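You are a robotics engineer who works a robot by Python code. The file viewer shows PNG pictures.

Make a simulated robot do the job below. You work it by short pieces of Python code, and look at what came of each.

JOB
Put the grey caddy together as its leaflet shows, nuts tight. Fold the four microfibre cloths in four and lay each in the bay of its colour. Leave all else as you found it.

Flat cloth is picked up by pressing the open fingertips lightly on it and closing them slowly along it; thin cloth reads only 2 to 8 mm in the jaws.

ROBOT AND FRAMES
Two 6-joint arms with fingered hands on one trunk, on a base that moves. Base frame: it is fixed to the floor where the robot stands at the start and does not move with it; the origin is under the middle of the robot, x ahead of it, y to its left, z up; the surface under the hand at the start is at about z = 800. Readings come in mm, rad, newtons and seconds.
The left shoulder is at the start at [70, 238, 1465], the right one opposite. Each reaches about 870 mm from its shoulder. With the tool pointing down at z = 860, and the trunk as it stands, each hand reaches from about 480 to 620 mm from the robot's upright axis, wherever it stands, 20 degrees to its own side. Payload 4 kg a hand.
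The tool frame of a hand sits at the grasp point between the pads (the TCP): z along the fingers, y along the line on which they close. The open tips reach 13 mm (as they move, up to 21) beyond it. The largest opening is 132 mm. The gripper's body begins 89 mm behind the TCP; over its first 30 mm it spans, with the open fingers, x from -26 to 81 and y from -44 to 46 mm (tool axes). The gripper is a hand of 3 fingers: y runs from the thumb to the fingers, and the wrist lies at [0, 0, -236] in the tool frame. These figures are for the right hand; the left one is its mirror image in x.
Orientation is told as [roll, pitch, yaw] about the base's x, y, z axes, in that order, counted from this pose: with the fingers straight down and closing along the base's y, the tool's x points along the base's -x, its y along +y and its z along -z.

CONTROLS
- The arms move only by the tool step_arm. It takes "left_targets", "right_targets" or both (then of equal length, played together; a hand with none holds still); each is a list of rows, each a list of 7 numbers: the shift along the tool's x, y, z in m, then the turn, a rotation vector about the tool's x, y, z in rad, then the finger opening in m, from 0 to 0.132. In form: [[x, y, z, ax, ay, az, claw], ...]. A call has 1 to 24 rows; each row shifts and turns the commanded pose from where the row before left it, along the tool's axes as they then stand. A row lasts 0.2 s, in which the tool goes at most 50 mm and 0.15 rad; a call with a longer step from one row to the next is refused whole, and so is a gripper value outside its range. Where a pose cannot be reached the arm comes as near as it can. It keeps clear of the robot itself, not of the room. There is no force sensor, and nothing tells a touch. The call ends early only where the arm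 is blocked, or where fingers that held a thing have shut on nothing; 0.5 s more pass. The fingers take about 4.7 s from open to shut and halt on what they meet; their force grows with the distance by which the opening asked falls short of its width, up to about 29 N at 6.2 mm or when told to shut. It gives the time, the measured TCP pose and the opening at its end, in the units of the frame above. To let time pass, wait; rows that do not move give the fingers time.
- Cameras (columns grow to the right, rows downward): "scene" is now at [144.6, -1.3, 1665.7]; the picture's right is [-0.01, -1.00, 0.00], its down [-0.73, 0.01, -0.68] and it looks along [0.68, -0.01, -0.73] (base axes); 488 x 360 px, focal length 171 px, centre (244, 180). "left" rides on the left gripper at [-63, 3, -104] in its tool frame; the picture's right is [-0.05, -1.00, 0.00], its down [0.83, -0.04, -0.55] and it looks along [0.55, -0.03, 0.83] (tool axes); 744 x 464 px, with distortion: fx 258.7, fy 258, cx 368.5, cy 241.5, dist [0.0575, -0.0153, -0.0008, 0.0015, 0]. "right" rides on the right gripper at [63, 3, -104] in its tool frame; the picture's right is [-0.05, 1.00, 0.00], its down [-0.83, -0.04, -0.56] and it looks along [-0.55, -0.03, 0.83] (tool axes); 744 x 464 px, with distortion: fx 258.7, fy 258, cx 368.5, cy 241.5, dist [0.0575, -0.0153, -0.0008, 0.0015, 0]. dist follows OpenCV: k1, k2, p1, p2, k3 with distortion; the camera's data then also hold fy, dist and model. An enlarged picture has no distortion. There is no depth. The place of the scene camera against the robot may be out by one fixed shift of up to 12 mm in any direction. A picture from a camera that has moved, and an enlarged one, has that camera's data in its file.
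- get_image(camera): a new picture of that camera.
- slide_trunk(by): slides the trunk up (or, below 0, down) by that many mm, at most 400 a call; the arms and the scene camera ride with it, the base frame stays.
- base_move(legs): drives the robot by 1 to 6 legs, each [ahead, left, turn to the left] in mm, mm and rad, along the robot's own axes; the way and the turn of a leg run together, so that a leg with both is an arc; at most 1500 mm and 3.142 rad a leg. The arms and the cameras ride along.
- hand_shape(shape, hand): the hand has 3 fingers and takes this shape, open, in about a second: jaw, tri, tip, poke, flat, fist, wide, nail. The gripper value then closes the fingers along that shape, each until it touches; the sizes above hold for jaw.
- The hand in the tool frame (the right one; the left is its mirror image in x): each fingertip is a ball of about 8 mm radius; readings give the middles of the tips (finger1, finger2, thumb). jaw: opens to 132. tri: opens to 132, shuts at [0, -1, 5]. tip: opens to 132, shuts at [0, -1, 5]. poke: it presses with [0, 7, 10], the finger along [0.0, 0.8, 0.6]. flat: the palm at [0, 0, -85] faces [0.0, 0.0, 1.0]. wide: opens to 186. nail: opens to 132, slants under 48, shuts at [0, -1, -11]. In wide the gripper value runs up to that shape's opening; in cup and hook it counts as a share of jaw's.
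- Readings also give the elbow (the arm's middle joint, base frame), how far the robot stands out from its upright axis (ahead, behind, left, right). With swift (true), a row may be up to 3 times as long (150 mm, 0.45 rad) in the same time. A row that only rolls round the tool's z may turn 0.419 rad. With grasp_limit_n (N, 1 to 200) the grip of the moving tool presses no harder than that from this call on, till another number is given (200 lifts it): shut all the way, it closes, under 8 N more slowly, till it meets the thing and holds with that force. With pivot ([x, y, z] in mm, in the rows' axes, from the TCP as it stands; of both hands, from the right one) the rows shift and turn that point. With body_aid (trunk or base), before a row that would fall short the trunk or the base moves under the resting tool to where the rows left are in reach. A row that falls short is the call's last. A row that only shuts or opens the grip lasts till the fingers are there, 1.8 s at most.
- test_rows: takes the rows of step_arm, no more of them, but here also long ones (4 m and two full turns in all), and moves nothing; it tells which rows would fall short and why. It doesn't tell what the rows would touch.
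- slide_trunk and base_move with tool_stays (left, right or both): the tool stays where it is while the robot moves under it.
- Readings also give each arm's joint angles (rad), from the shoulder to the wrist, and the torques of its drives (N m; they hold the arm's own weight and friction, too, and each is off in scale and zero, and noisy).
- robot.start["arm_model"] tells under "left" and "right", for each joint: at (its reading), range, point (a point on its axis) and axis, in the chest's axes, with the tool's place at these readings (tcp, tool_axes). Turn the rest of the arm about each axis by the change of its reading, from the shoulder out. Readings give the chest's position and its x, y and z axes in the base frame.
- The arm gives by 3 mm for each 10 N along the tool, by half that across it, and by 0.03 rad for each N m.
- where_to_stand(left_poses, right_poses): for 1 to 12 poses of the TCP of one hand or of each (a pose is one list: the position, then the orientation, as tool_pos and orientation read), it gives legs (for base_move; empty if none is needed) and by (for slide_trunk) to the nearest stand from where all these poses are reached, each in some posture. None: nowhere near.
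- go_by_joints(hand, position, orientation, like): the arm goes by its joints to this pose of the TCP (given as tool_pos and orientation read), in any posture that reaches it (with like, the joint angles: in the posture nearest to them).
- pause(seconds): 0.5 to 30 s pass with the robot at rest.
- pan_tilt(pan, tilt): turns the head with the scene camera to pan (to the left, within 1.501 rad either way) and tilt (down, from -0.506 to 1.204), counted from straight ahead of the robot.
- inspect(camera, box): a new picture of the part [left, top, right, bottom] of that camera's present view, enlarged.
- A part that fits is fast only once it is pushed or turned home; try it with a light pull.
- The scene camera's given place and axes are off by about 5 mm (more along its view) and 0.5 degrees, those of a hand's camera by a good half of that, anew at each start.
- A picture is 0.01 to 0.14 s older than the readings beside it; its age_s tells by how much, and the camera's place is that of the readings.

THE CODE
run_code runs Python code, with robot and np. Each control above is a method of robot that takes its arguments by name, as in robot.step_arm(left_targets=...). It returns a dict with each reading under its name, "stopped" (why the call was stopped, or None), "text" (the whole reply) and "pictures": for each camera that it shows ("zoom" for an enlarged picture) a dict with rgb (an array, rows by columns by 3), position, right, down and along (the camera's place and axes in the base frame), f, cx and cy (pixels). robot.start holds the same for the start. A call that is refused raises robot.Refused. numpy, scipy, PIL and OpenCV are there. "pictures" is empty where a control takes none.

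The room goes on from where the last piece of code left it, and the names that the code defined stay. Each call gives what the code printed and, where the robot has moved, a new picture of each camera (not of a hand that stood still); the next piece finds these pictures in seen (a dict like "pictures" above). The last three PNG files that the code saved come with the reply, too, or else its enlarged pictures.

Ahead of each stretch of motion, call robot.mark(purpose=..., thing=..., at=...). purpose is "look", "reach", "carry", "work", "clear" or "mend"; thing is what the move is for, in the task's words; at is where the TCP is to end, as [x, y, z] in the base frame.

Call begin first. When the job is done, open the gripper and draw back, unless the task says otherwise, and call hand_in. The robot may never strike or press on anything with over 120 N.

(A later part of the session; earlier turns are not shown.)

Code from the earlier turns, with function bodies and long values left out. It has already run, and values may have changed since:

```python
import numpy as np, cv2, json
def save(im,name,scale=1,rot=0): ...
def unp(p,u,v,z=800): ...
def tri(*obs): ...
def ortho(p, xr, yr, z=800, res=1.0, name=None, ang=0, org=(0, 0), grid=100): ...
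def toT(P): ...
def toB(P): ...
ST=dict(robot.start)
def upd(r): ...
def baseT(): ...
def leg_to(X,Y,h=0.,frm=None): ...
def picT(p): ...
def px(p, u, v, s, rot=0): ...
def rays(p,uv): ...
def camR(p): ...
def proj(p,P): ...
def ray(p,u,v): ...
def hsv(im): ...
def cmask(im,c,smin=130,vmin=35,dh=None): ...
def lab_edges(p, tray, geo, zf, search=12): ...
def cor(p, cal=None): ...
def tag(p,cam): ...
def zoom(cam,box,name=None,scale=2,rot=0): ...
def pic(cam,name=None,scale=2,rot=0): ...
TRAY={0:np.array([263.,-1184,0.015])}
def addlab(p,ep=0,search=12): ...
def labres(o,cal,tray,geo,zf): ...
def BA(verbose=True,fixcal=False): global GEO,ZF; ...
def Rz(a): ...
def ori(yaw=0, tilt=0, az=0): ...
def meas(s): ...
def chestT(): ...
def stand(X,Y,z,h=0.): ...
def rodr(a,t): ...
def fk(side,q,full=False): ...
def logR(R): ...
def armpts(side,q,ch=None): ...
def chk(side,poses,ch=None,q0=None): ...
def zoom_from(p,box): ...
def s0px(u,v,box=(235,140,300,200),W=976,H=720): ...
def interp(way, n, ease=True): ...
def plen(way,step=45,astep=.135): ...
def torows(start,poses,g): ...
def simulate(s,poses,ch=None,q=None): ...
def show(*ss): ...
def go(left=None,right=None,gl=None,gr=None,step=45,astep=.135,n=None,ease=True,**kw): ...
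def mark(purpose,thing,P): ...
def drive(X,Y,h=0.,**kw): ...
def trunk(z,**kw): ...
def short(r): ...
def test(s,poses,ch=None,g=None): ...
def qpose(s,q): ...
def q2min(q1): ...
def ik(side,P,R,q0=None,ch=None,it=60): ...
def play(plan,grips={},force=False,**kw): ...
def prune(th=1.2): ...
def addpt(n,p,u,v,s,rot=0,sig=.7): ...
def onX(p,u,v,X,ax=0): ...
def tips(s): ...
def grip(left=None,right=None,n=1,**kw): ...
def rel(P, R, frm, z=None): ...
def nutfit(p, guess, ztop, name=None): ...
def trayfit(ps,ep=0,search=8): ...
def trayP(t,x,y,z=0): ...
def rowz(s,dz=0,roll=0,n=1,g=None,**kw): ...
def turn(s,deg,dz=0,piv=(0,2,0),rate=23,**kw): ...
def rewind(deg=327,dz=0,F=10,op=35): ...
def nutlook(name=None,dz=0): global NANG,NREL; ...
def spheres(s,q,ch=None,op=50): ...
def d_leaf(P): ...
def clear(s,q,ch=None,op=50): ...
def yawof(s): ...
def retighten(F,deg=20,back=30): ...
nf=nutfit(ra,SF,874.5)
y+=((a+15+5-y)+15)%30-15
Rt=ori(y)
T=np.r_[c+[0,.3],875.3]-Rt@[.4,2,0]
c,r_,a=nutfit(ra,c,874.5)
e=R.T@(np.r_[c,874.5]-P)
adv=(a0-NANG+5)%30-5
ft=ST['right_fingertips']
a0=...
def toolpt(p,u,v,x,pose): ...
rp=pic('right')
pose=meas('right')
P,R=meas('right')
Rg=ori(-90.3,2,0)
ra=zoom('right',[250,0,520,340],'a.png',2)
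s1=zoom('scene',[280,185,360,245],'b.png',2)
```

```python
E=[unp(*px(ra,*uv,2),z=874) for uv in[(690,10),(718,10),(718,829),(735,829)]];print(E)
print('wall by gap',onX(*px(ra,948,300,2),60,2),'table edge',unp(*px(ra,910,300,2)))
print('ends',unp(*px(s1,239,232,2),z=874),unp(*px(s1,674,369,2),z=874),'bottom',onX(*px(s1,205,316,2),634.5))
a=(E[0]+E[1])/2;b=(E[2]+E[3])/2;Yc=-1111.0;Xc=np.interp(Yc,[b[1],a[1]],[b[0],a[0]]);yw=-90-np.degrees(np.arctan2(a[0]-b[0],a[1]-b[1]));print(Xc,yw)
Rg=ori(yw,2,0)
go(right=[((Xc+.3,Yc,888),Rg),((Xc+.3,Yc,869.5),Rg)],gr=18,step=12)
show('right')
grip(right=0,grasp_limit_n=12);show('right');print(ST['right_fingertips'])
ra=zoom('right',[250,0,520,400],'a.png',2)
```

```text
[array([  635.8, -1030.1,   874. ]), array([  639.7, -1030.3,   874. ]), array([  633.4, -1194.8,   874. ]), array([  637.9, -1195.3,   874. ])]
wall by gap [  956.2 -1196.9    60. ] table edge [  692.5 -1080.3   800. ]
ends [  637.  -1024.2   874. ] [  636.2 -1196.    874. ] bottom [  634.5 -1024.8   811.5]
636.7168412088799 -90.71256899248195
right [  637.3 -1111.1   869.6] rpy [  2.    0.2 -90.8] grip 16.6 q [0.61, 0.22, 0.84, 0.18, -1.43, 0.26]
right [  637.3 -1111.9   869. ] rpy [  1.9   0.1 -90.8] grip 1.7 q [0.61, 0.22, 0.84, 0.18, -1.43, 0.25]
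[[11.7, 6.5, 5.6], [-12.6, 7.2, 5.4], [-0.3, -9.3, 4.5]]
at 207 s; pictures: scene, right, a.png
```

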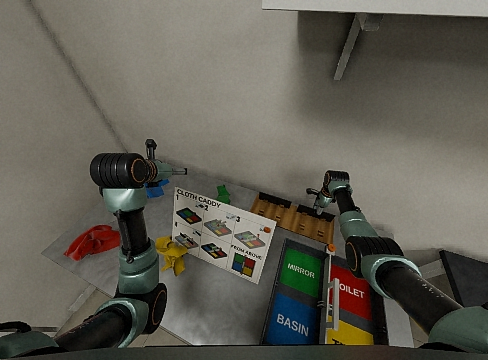

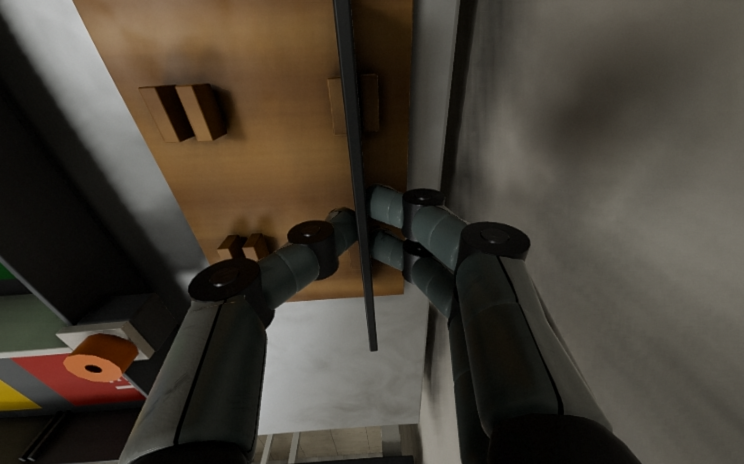

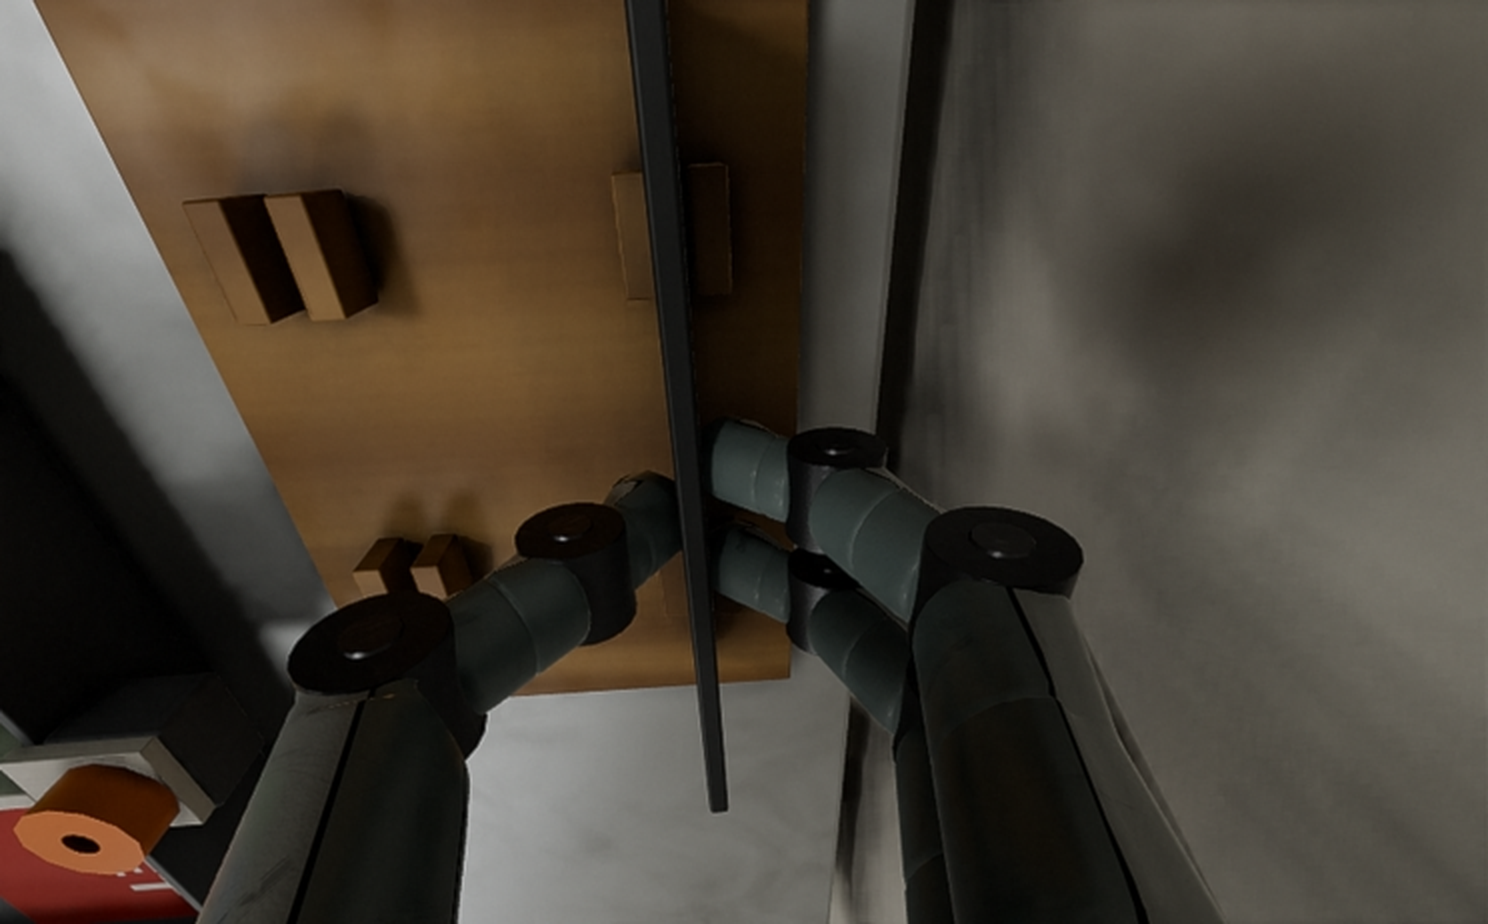

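```python
P,R=meas('right');G0=(P.copy(),R.copy())
G=(-265,-1215,np.radians(22));Tg=np.array([266,-1296,948]);T,Rt=rel(Tg,ori(-90,2),G);print(T)
print(chk('right',[(Tg,ori(-90,2)),((266,-1288,864),ori(-90,2))],stand(G[0],G[1],1410,G[2])))
mark('carry','right cross divider',Tg)
play({'right':[(P+[0,0,z],R) for z in(8,18,32,55,75)]+interp([(P+[0,0,75],R),(P+[-25,0,84],R),(T,Rt)],5)})
show('right')
s1=zoom('scene',[275,265,385,345],'a.png',3)
```

```text
[  489.4 -1079.5   948. ]
[  266 -1296   948] err 0.0 margin 0.11 [0.16, 0.12, 1.76, 0.11, -1.9, 0.4] elbow [  -25. -1414.  1102.]
[  266 -1288   864] err 0.0 margin 0.24 [0.14, 0.07, 1.53, 0.06, -1.64, 0.38] elbow [  -37. -1404.  1098.]
[ 0.1  0.1  0.   1.5  0.1 -1.6  0.4]
right [  488.7 -1079.    948.7] rpy [  2.2  -0.1 -89.7] grip 1.5 q [0.16, 0.12, 1.78, 0.11, -1.9, 0.4]
at 209 s; pictures: scene, right, a.png
```

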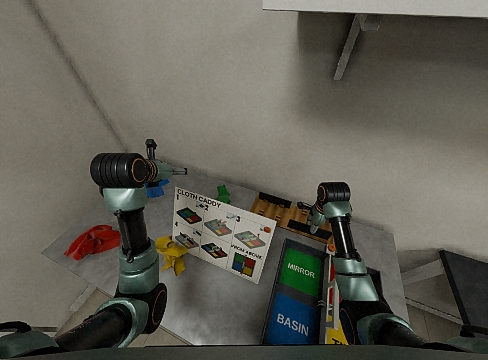

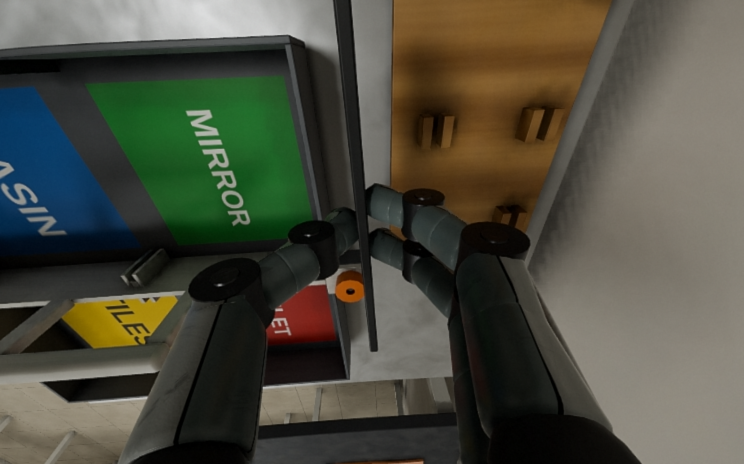

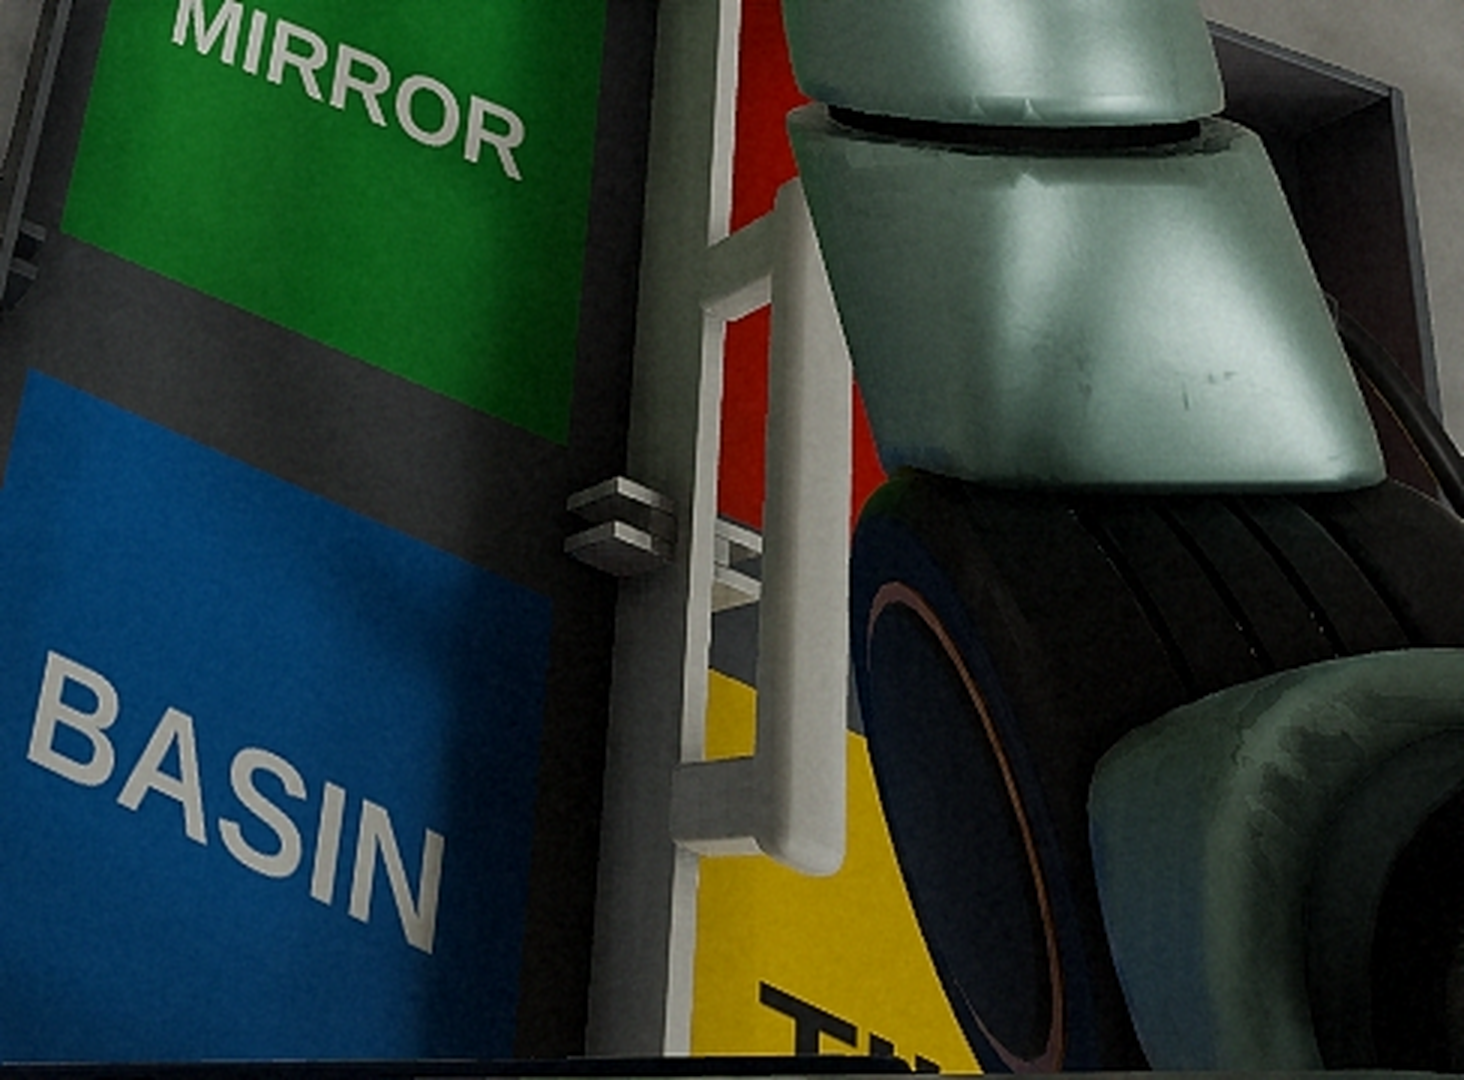

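```python
s1L=s1
G=(-265,-1120,np.radians(22));Tg=np.array([266,-1318,950]);T,Rt=rel(Tg,ori(-90,2),G);print(T)
mark('carry','right cross divider',Tg)
go(right=[(T,Rt)],step=35)
h=G[2];r=upd(robot.base_move(legs=[leg_to(-95,-1120,h),leg_to(-265,-1120,h,frm=(-95,-1120,h))]));print(baseT());show('right')
s1=zoom('scene',[270,215,390,305],'a.png',3);ra=zoom('right',[230,0,530,400],'b.png',2)
```

```text
[  490.1 -1196.5   950. ]
[ -263.6 -1116.4     0.4]
right [  267.7 -1316.    949.9] rpy [  2.1  -0.1 -90.1] grip 1.9 q [0.0, 0.57, 1.84, 0.56, -1.77, 0.52]
at 214 s; pictures: scene, right, left, a.png, b.png
```

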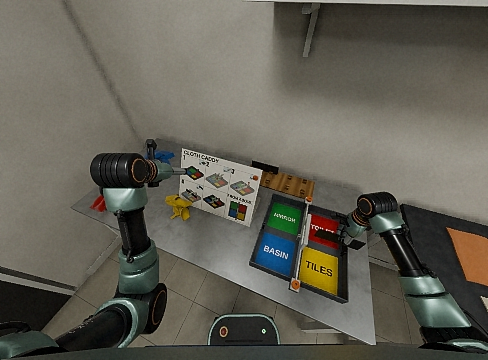

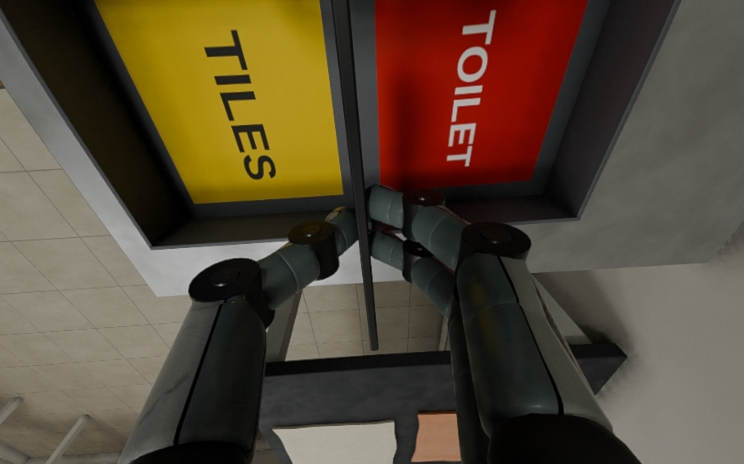

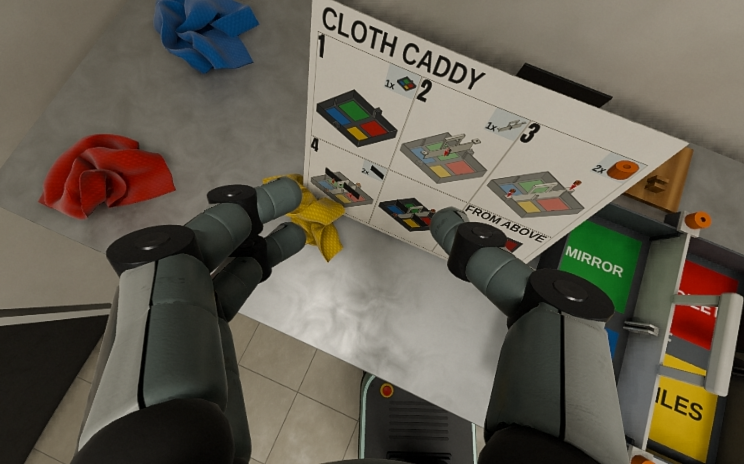

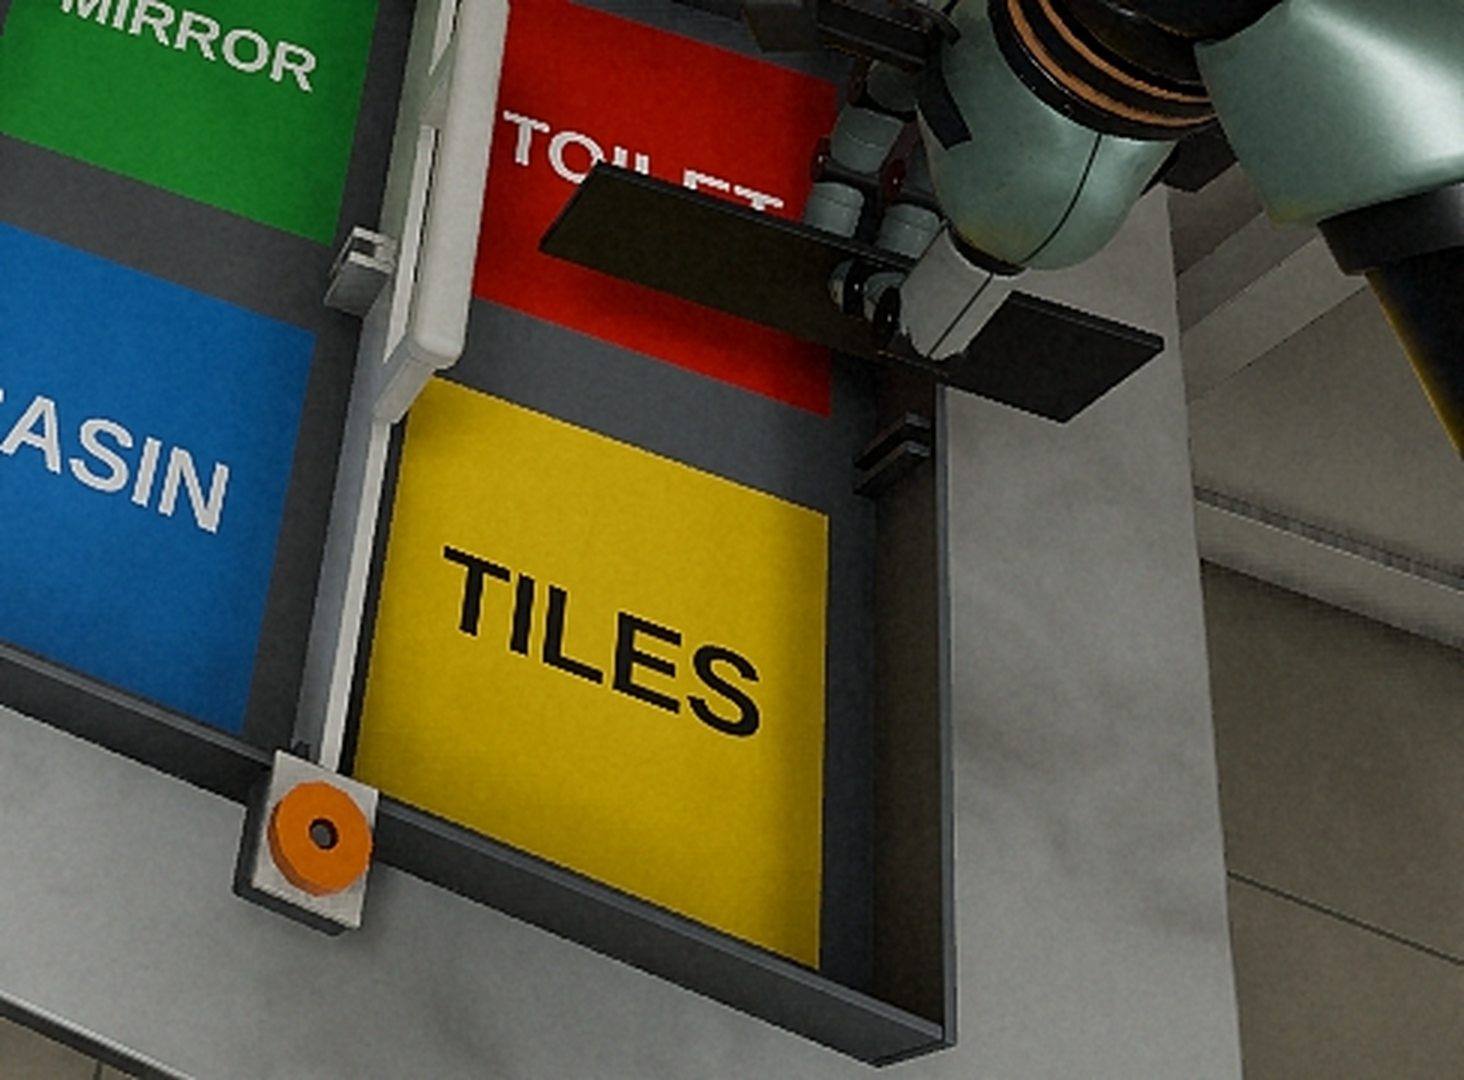

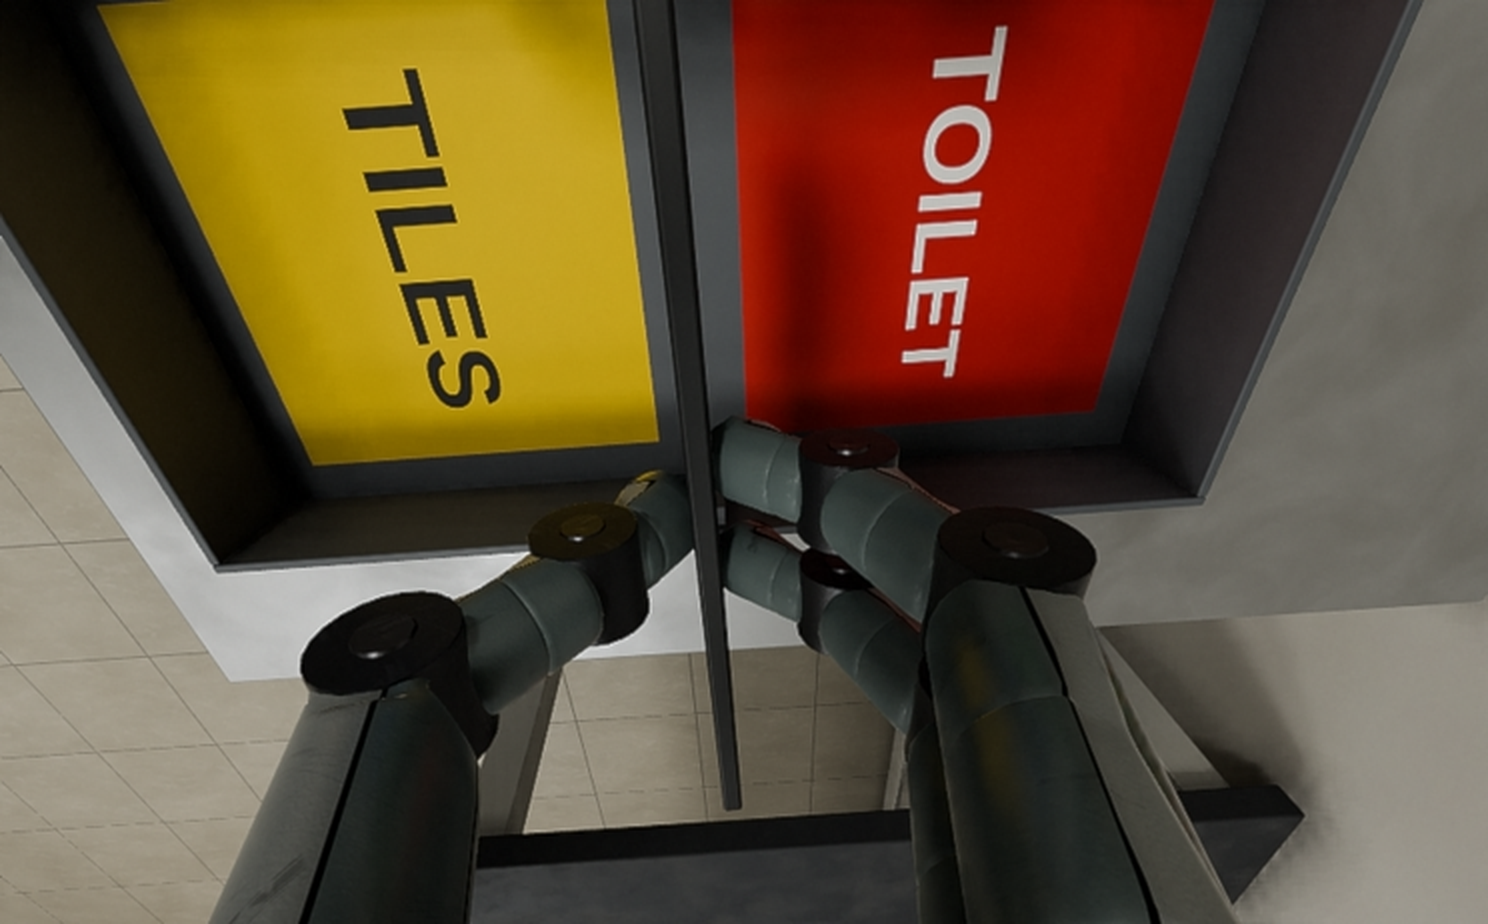

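```python
TRAY[4]=TRAY[3].copy();sl=zoom('scene',[245,190,365,305]);t=trayfit([sl],4);t2=trayfit([ra],4);t=trayfit([sl,ra,s1L],4);TRAY[4]=t
def inT(P,t=None):
    t=TRAY[4] if t is None else t;return Rz(-t[2])@(np.array(P)-[t[0],t[1],0])
sb=zoom('scene',[290,222,330,252],'a.png',2.5);sc=zoom('scene',[328,232,368,262],'b.png',2.5);lc=zoom('left',[600,290,744,380],'c.png',1.5)
```

```text
trayfit [264.9633, -1190.565, 0.0058] n 142 med 0.16
trayfit [265.0472, -1191.6103, 0.0058] n 59 med 0.13
trayfit [265.0286, -1190.6027, 0.0057] n 244 med 0.22
at 214 s; pictures: a.png, b.png, c.png
```

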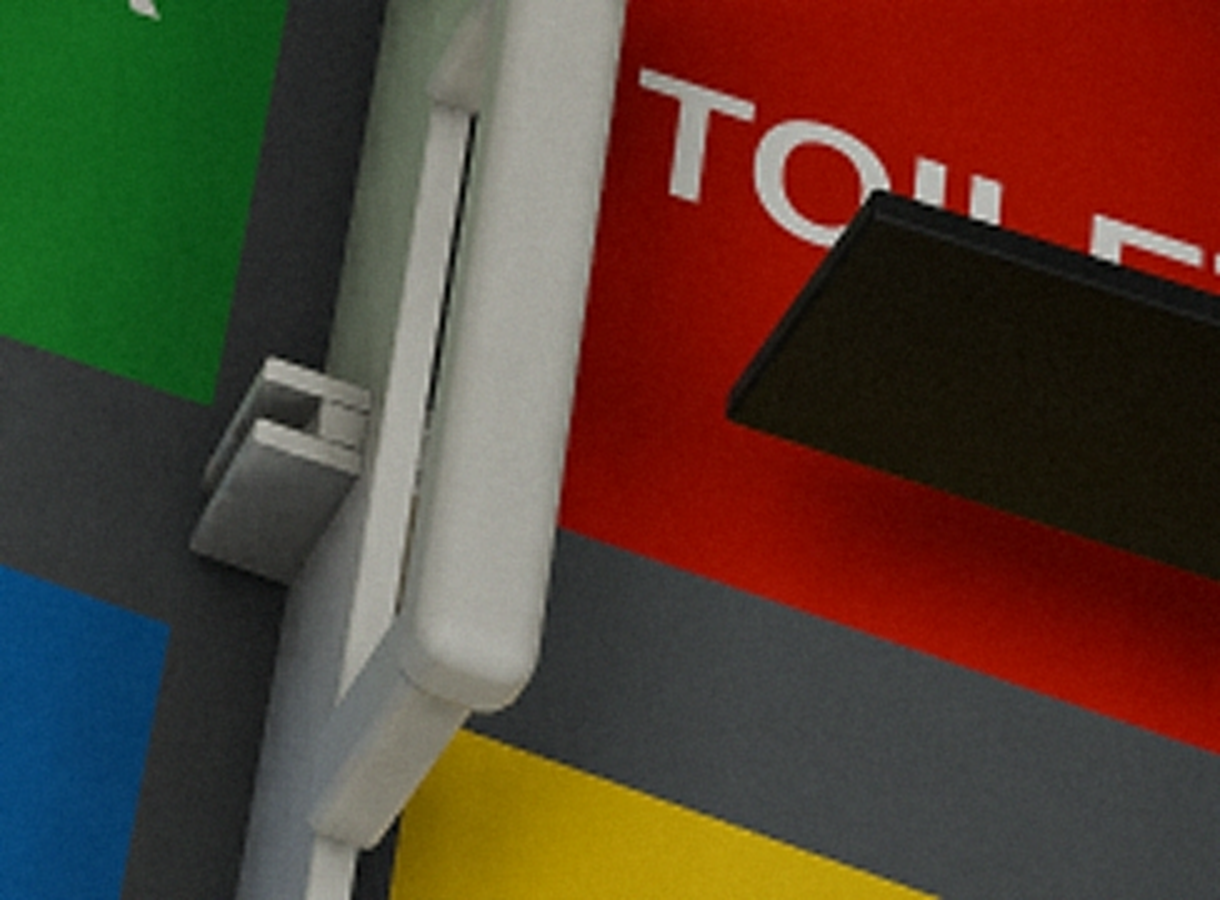

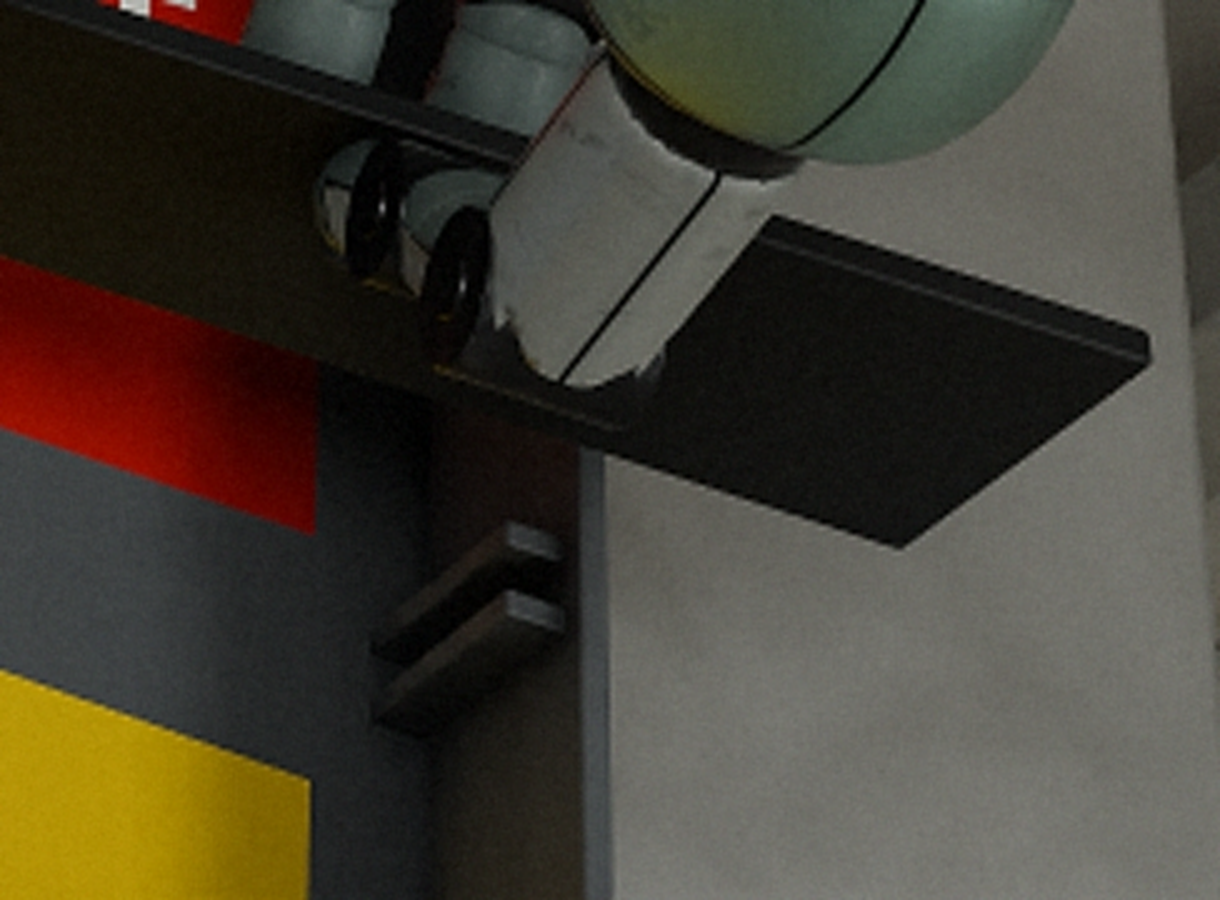

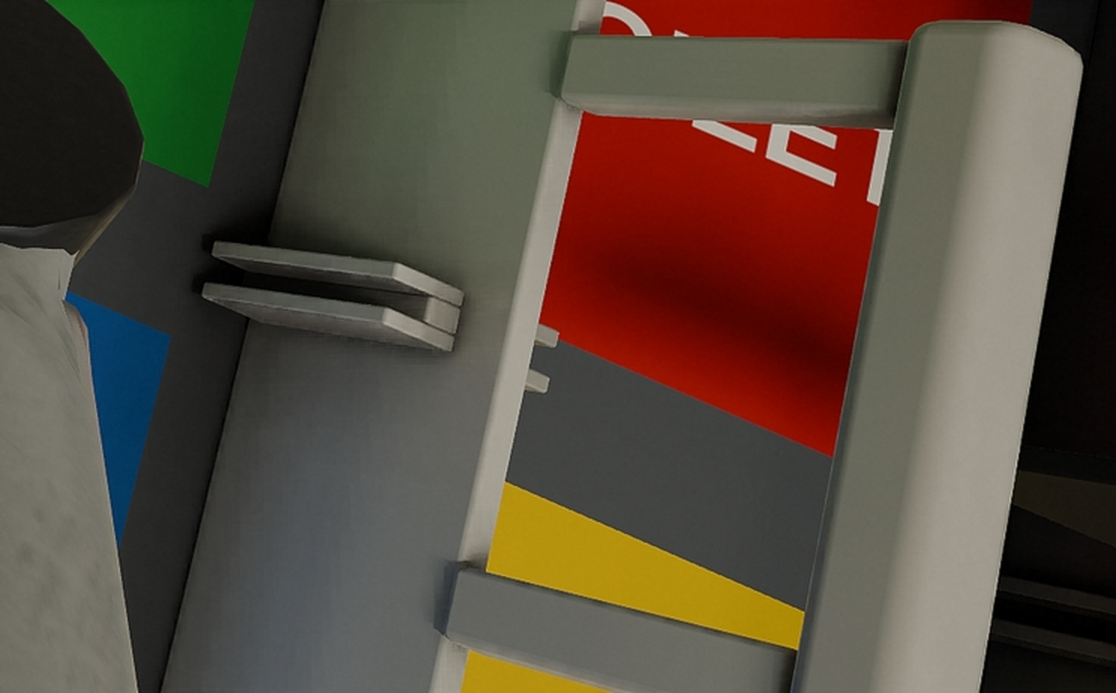

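```python
X,_=tri(px(sb,257,428,2.5),px(lc,386,315,1.5));print('near rib tip',inT(X),_);zc_=X[2]
print('far rib tip',inT(tri(px(sb,270,368,2.5),px(lc,395,271,1.5))[0]),'stop face',inT(unp(*px(sb,321,415,2.5),z=zc_)),inT(unp(*px(lc,426,310,1.5),z=zc_)),'plate face',inT(unp(*px(sb,366,430,2.5),z=zc_)),inT(unp(*px(lc,459,322,1.5),z=zc_)))
print('right rib tips',inT(unp(*px(lc,557,340,1.5),z=zc_)),inT(unp(*px(lc,548,385,1.5),z=zc_)))
print('wall ribs',[inT(unp(*px(sc,*uv,2.5),z=850)).round(1) for uv in[(508,535),(560,550),(506,603),(562,619)]],'wall',[inT(unp(*px(sc,*uv,2.5),z=854)).round(1) for uv in[(582,700),(608,700)]],'floor',inT(unp(*px(sc,433,760,2.5),z=804.5)))
P,R=meas('right');zt=874+P[2]-G0[0][2]
print('top',zt,'TL',unp(*px(sb,874,203,2.5),z=zt),'TR',unp(*px(sc,1149,345,2.5),z=zt),tri(px(sc,1149,345,2.5),px(ra,733,808,2)))
print('hand cam top',unp(*px(ra,655,5,2),z=zt),unp(*px(ra,733,808,2),z=zt))
print('BL',unp(*px(sb,727,417,2.5),z=zt-63.5),'BR',unp(*px(sc,901,548,2.5),z=zt-63.5))
print('rigid',[P+R@G0[1].T@(np.array(p)-G0[0]) for p in[(637.8,-1024.3,874),(635.6,-1196.3,874),(635.8,-1024.3,810.5),(633.6,-1196.3,810.5)]])
```

```text
near rib tip [ -6.   18.4 850.1] [0.0, 0.0]
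far rib tip [  4.3  18.1 849.6] stop face [ -0.5   9.7 850.1] [ -1.3  10.2 850.1] plate face [ -0.4   3.  850.1] [ -0.9   2.6 850.1]
right rib tips [  4.3 -19.  850.1] [ -6.  -19.1 850.1]
wall ribs [array([   5. , -177.3,  850. ]), array([   5.4, -184.2,  850. ]), array([  -5.3, -177. ,  850. ]), array([  -4.8, -184.4,  850. ])] wall [array([ -17.7, -185.2,  854. ]), array([ -16.4, -188.5,  854. ])] floor [  -9.6 -185.5  804.5]
top 954.9000000000001 TL [  265.6 -1228.4   954.9] TR [  269.1 -1400.3   954.9] (array([  269.2, -1400.3,   954.5]), [0.1, 0.1])
hand cam top [  266.3 -1240.4   954.9] [  269.1 -1399.6   954.9]
BL [  263.4 -1228.4   891.4] BR [  266.2 -1400.3   891.4]
rigid [array([  267.2, -1228.4,   954.5]), array([  267. , -1400.4,   955.2]), array([  265.4, -1228.6,   891. ]), array([  265.3, -1400.6,   891.7])]
at 214 s; pictures: none, as the robot has not moved
```

```python
P,R=meas('right');Rt=Rz(np.radians(-.36))@R;T=P+[-1.6,26.1,-34]
mark('carry','right cross divider into its slots',T)
go(right=[(P+[-1.2,20,-10],Rt),(T+[0,-1,10],Rt),(T,Rt)],step=10)
show('right');print(T)
sb=zoom('scene',[292,225,332,255],'a.png',2.5);sc=zoom('scene',[320,234,360,264],'b.png',2.5);lc=zoom('left',[600,290,744,380],'c.png',1.5)
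```

```text
right [  265.9 -1289.8   915.7] rpy [  1.8  -0.1 -90.6] grip 1.9 q [0.02, 0.42, 1.76, 0.41, -1.74, 0.47]
[  266.1 -1289.9   915.9]
at 215 s; pictures: scene, right, a.png, b.png, c.png
```

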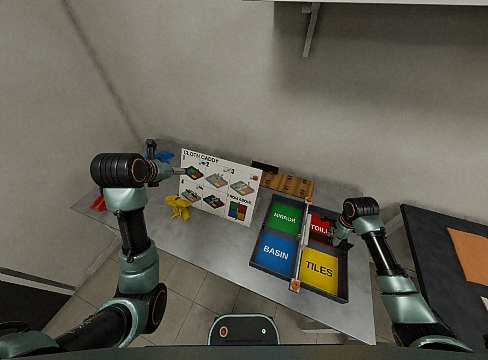

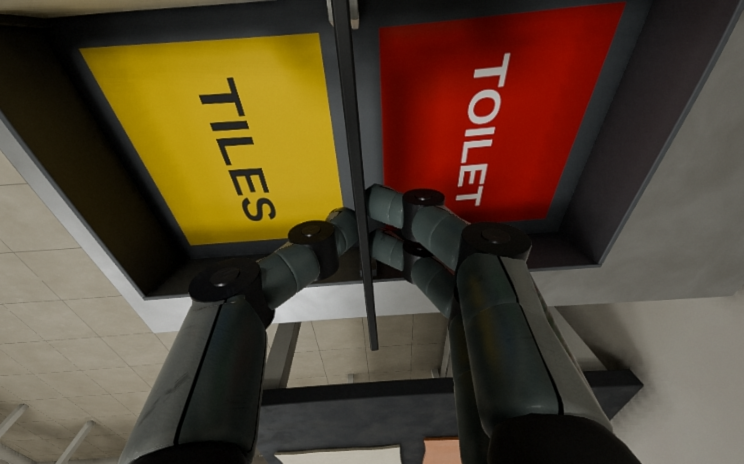

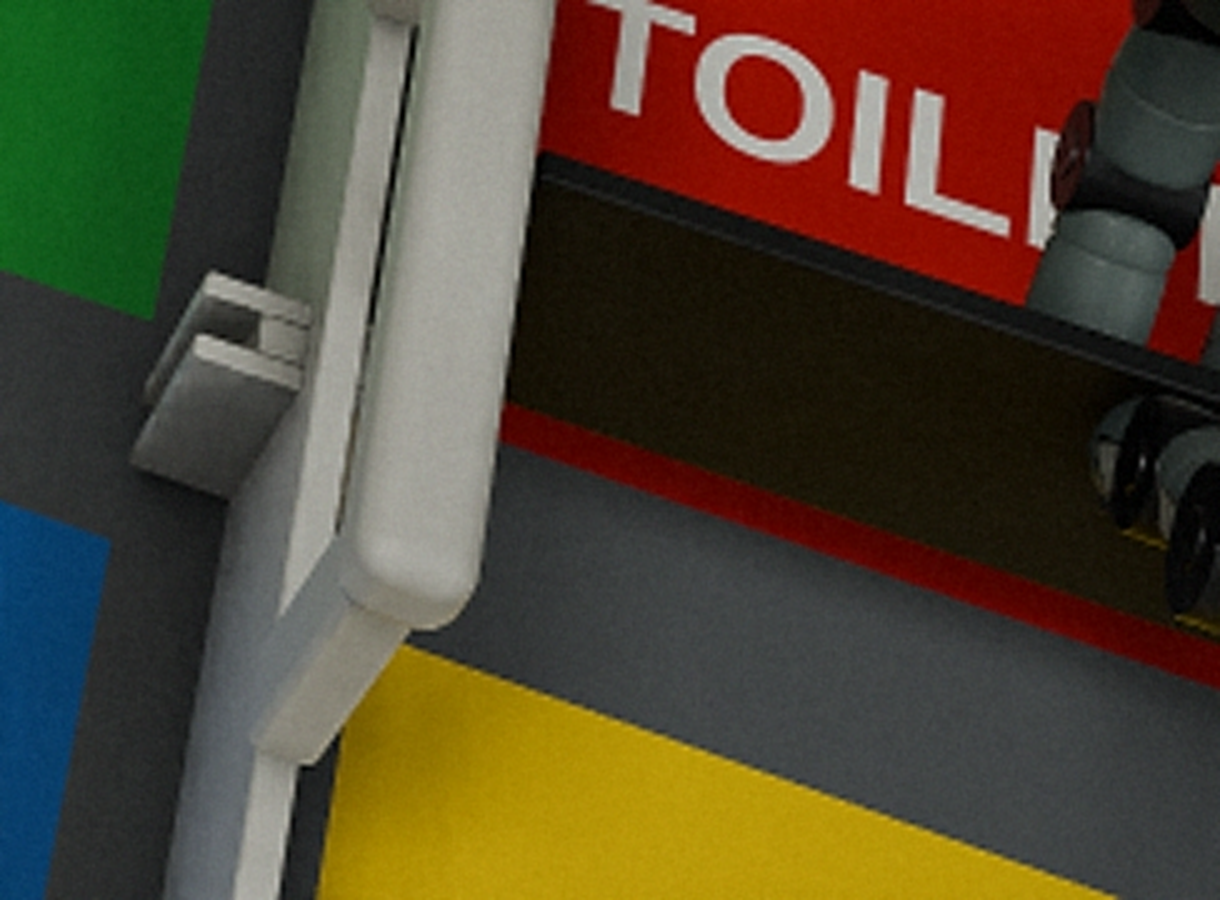

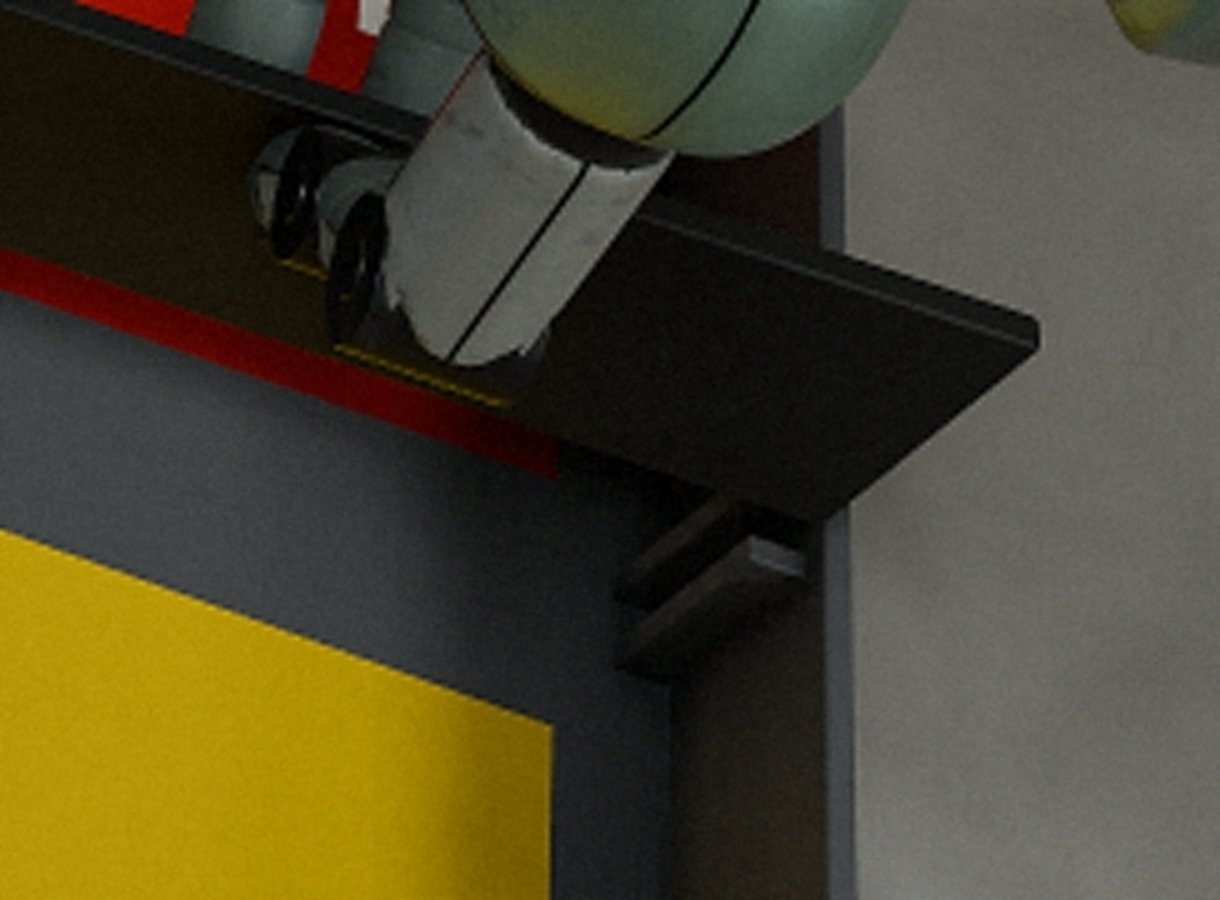

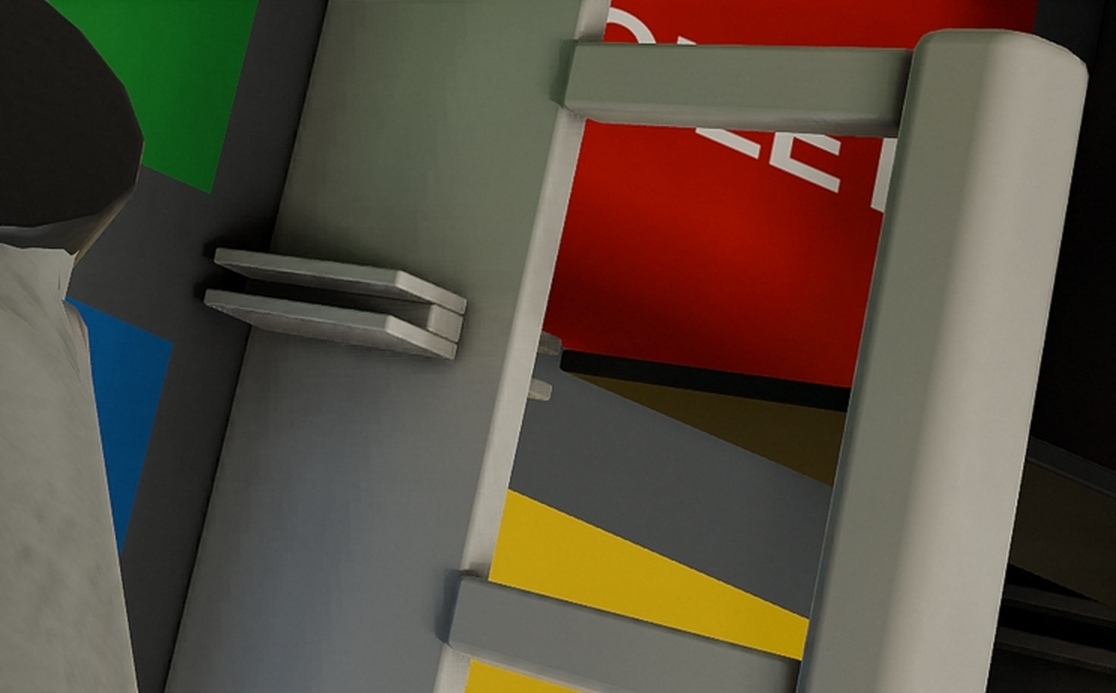

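```python
P,R=meas('right');zt=874+P[2]-G0[0][2]
BR=inT(unp(*px(sc,816,522,2.5),z=zt-63.5));TR=inT(unp(*px(sc,1039,331,2.5),z=zt));BL=inT(unp(*px(lc,560,360,1.5),z=zt-63.5));print('BR front',BR,'TR',TR,'BL mid',BL,'rib',inT(unp(*px(lc,561,348,1.5),z=850)),inT(unp(*px(lc,551,393,1.5),z=850)))
rb=zoom('right',[300,0,400,60],'a.png',1.5)
```

```text
BR front [  -2.  -182.9  857.2] TR [   1.3 -183.7  920.7] BL mid [ -1.3 -12.1 857.2] rib [  3.5 -19.9 850. ] [ -6.8 -19.9 850. ]
at 215 s; pictures: a.png
```

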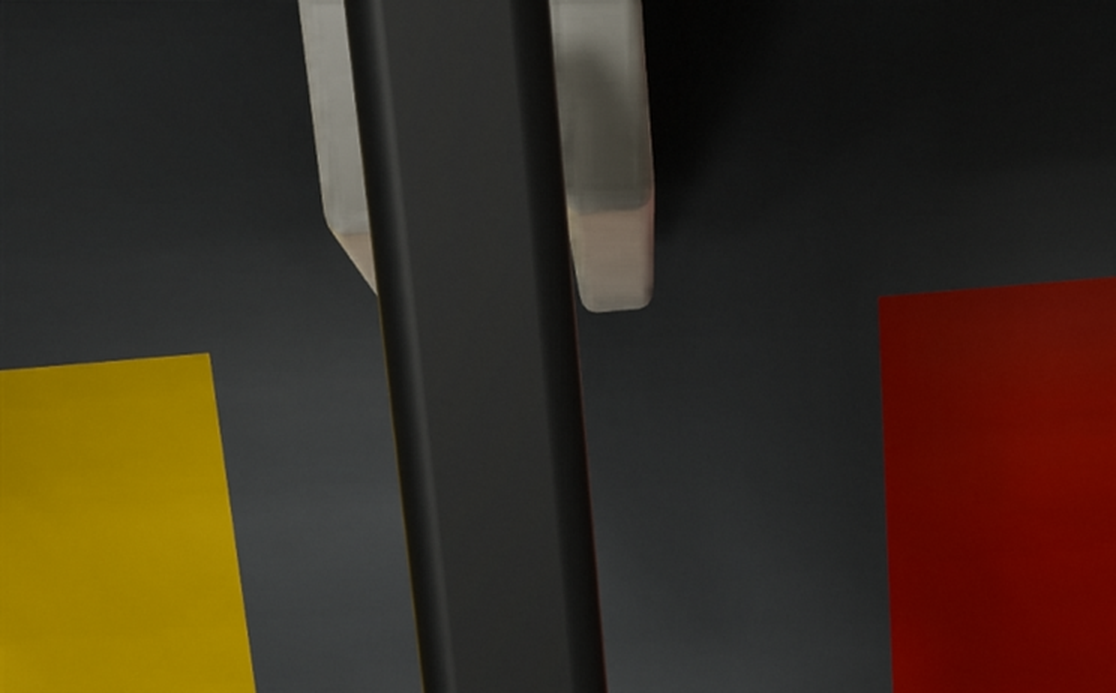

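```python
mark('work','right cross divider into its slots',P-[0,0,53])
go(right=[(P+[0,-.3,-14],R)],step=5,ease=False);Q,R2=meas('right');print(Q-P,ST['right_fingertips'],ST['right_joint torques'])
ra2=zoom('right',[230,0,530,400]);
if abs(Q[2]-P[2]+14)<1.3:
    go(right=[(P+[-.4,-.3,-46],R),(P+[-.4,-.3,-55],R)],step=8);show('right');print(ST['right_joint torques'])
sb=zoom('scene',[285,218,365,278],'a.png',2.5);lc=zoom('left',[600,290,744,380],'c.png',1.5)
```

```text
[  0.3  -0.5 -13.9] [[11.7, 6.5, 5.6], [-12.6, 7.2, 5.4], [-0.3, -9.3, 4.5]] [5.87, 4.28, -0.52, 5.01, 0.14, 0.17, -0.02]
right [  265.6 -1290.    862.4] rpy [  2.   -0.1 -90.6] grip 1.9 q [0.01, 0.36, 1.61, 0.34, -1.59, 0.41]
[6.04, 2.88, -0.71, 4.11, -0.06, 0.26, -0.04]
at 218 s; pictures: scene, right, a.png, c.png
```

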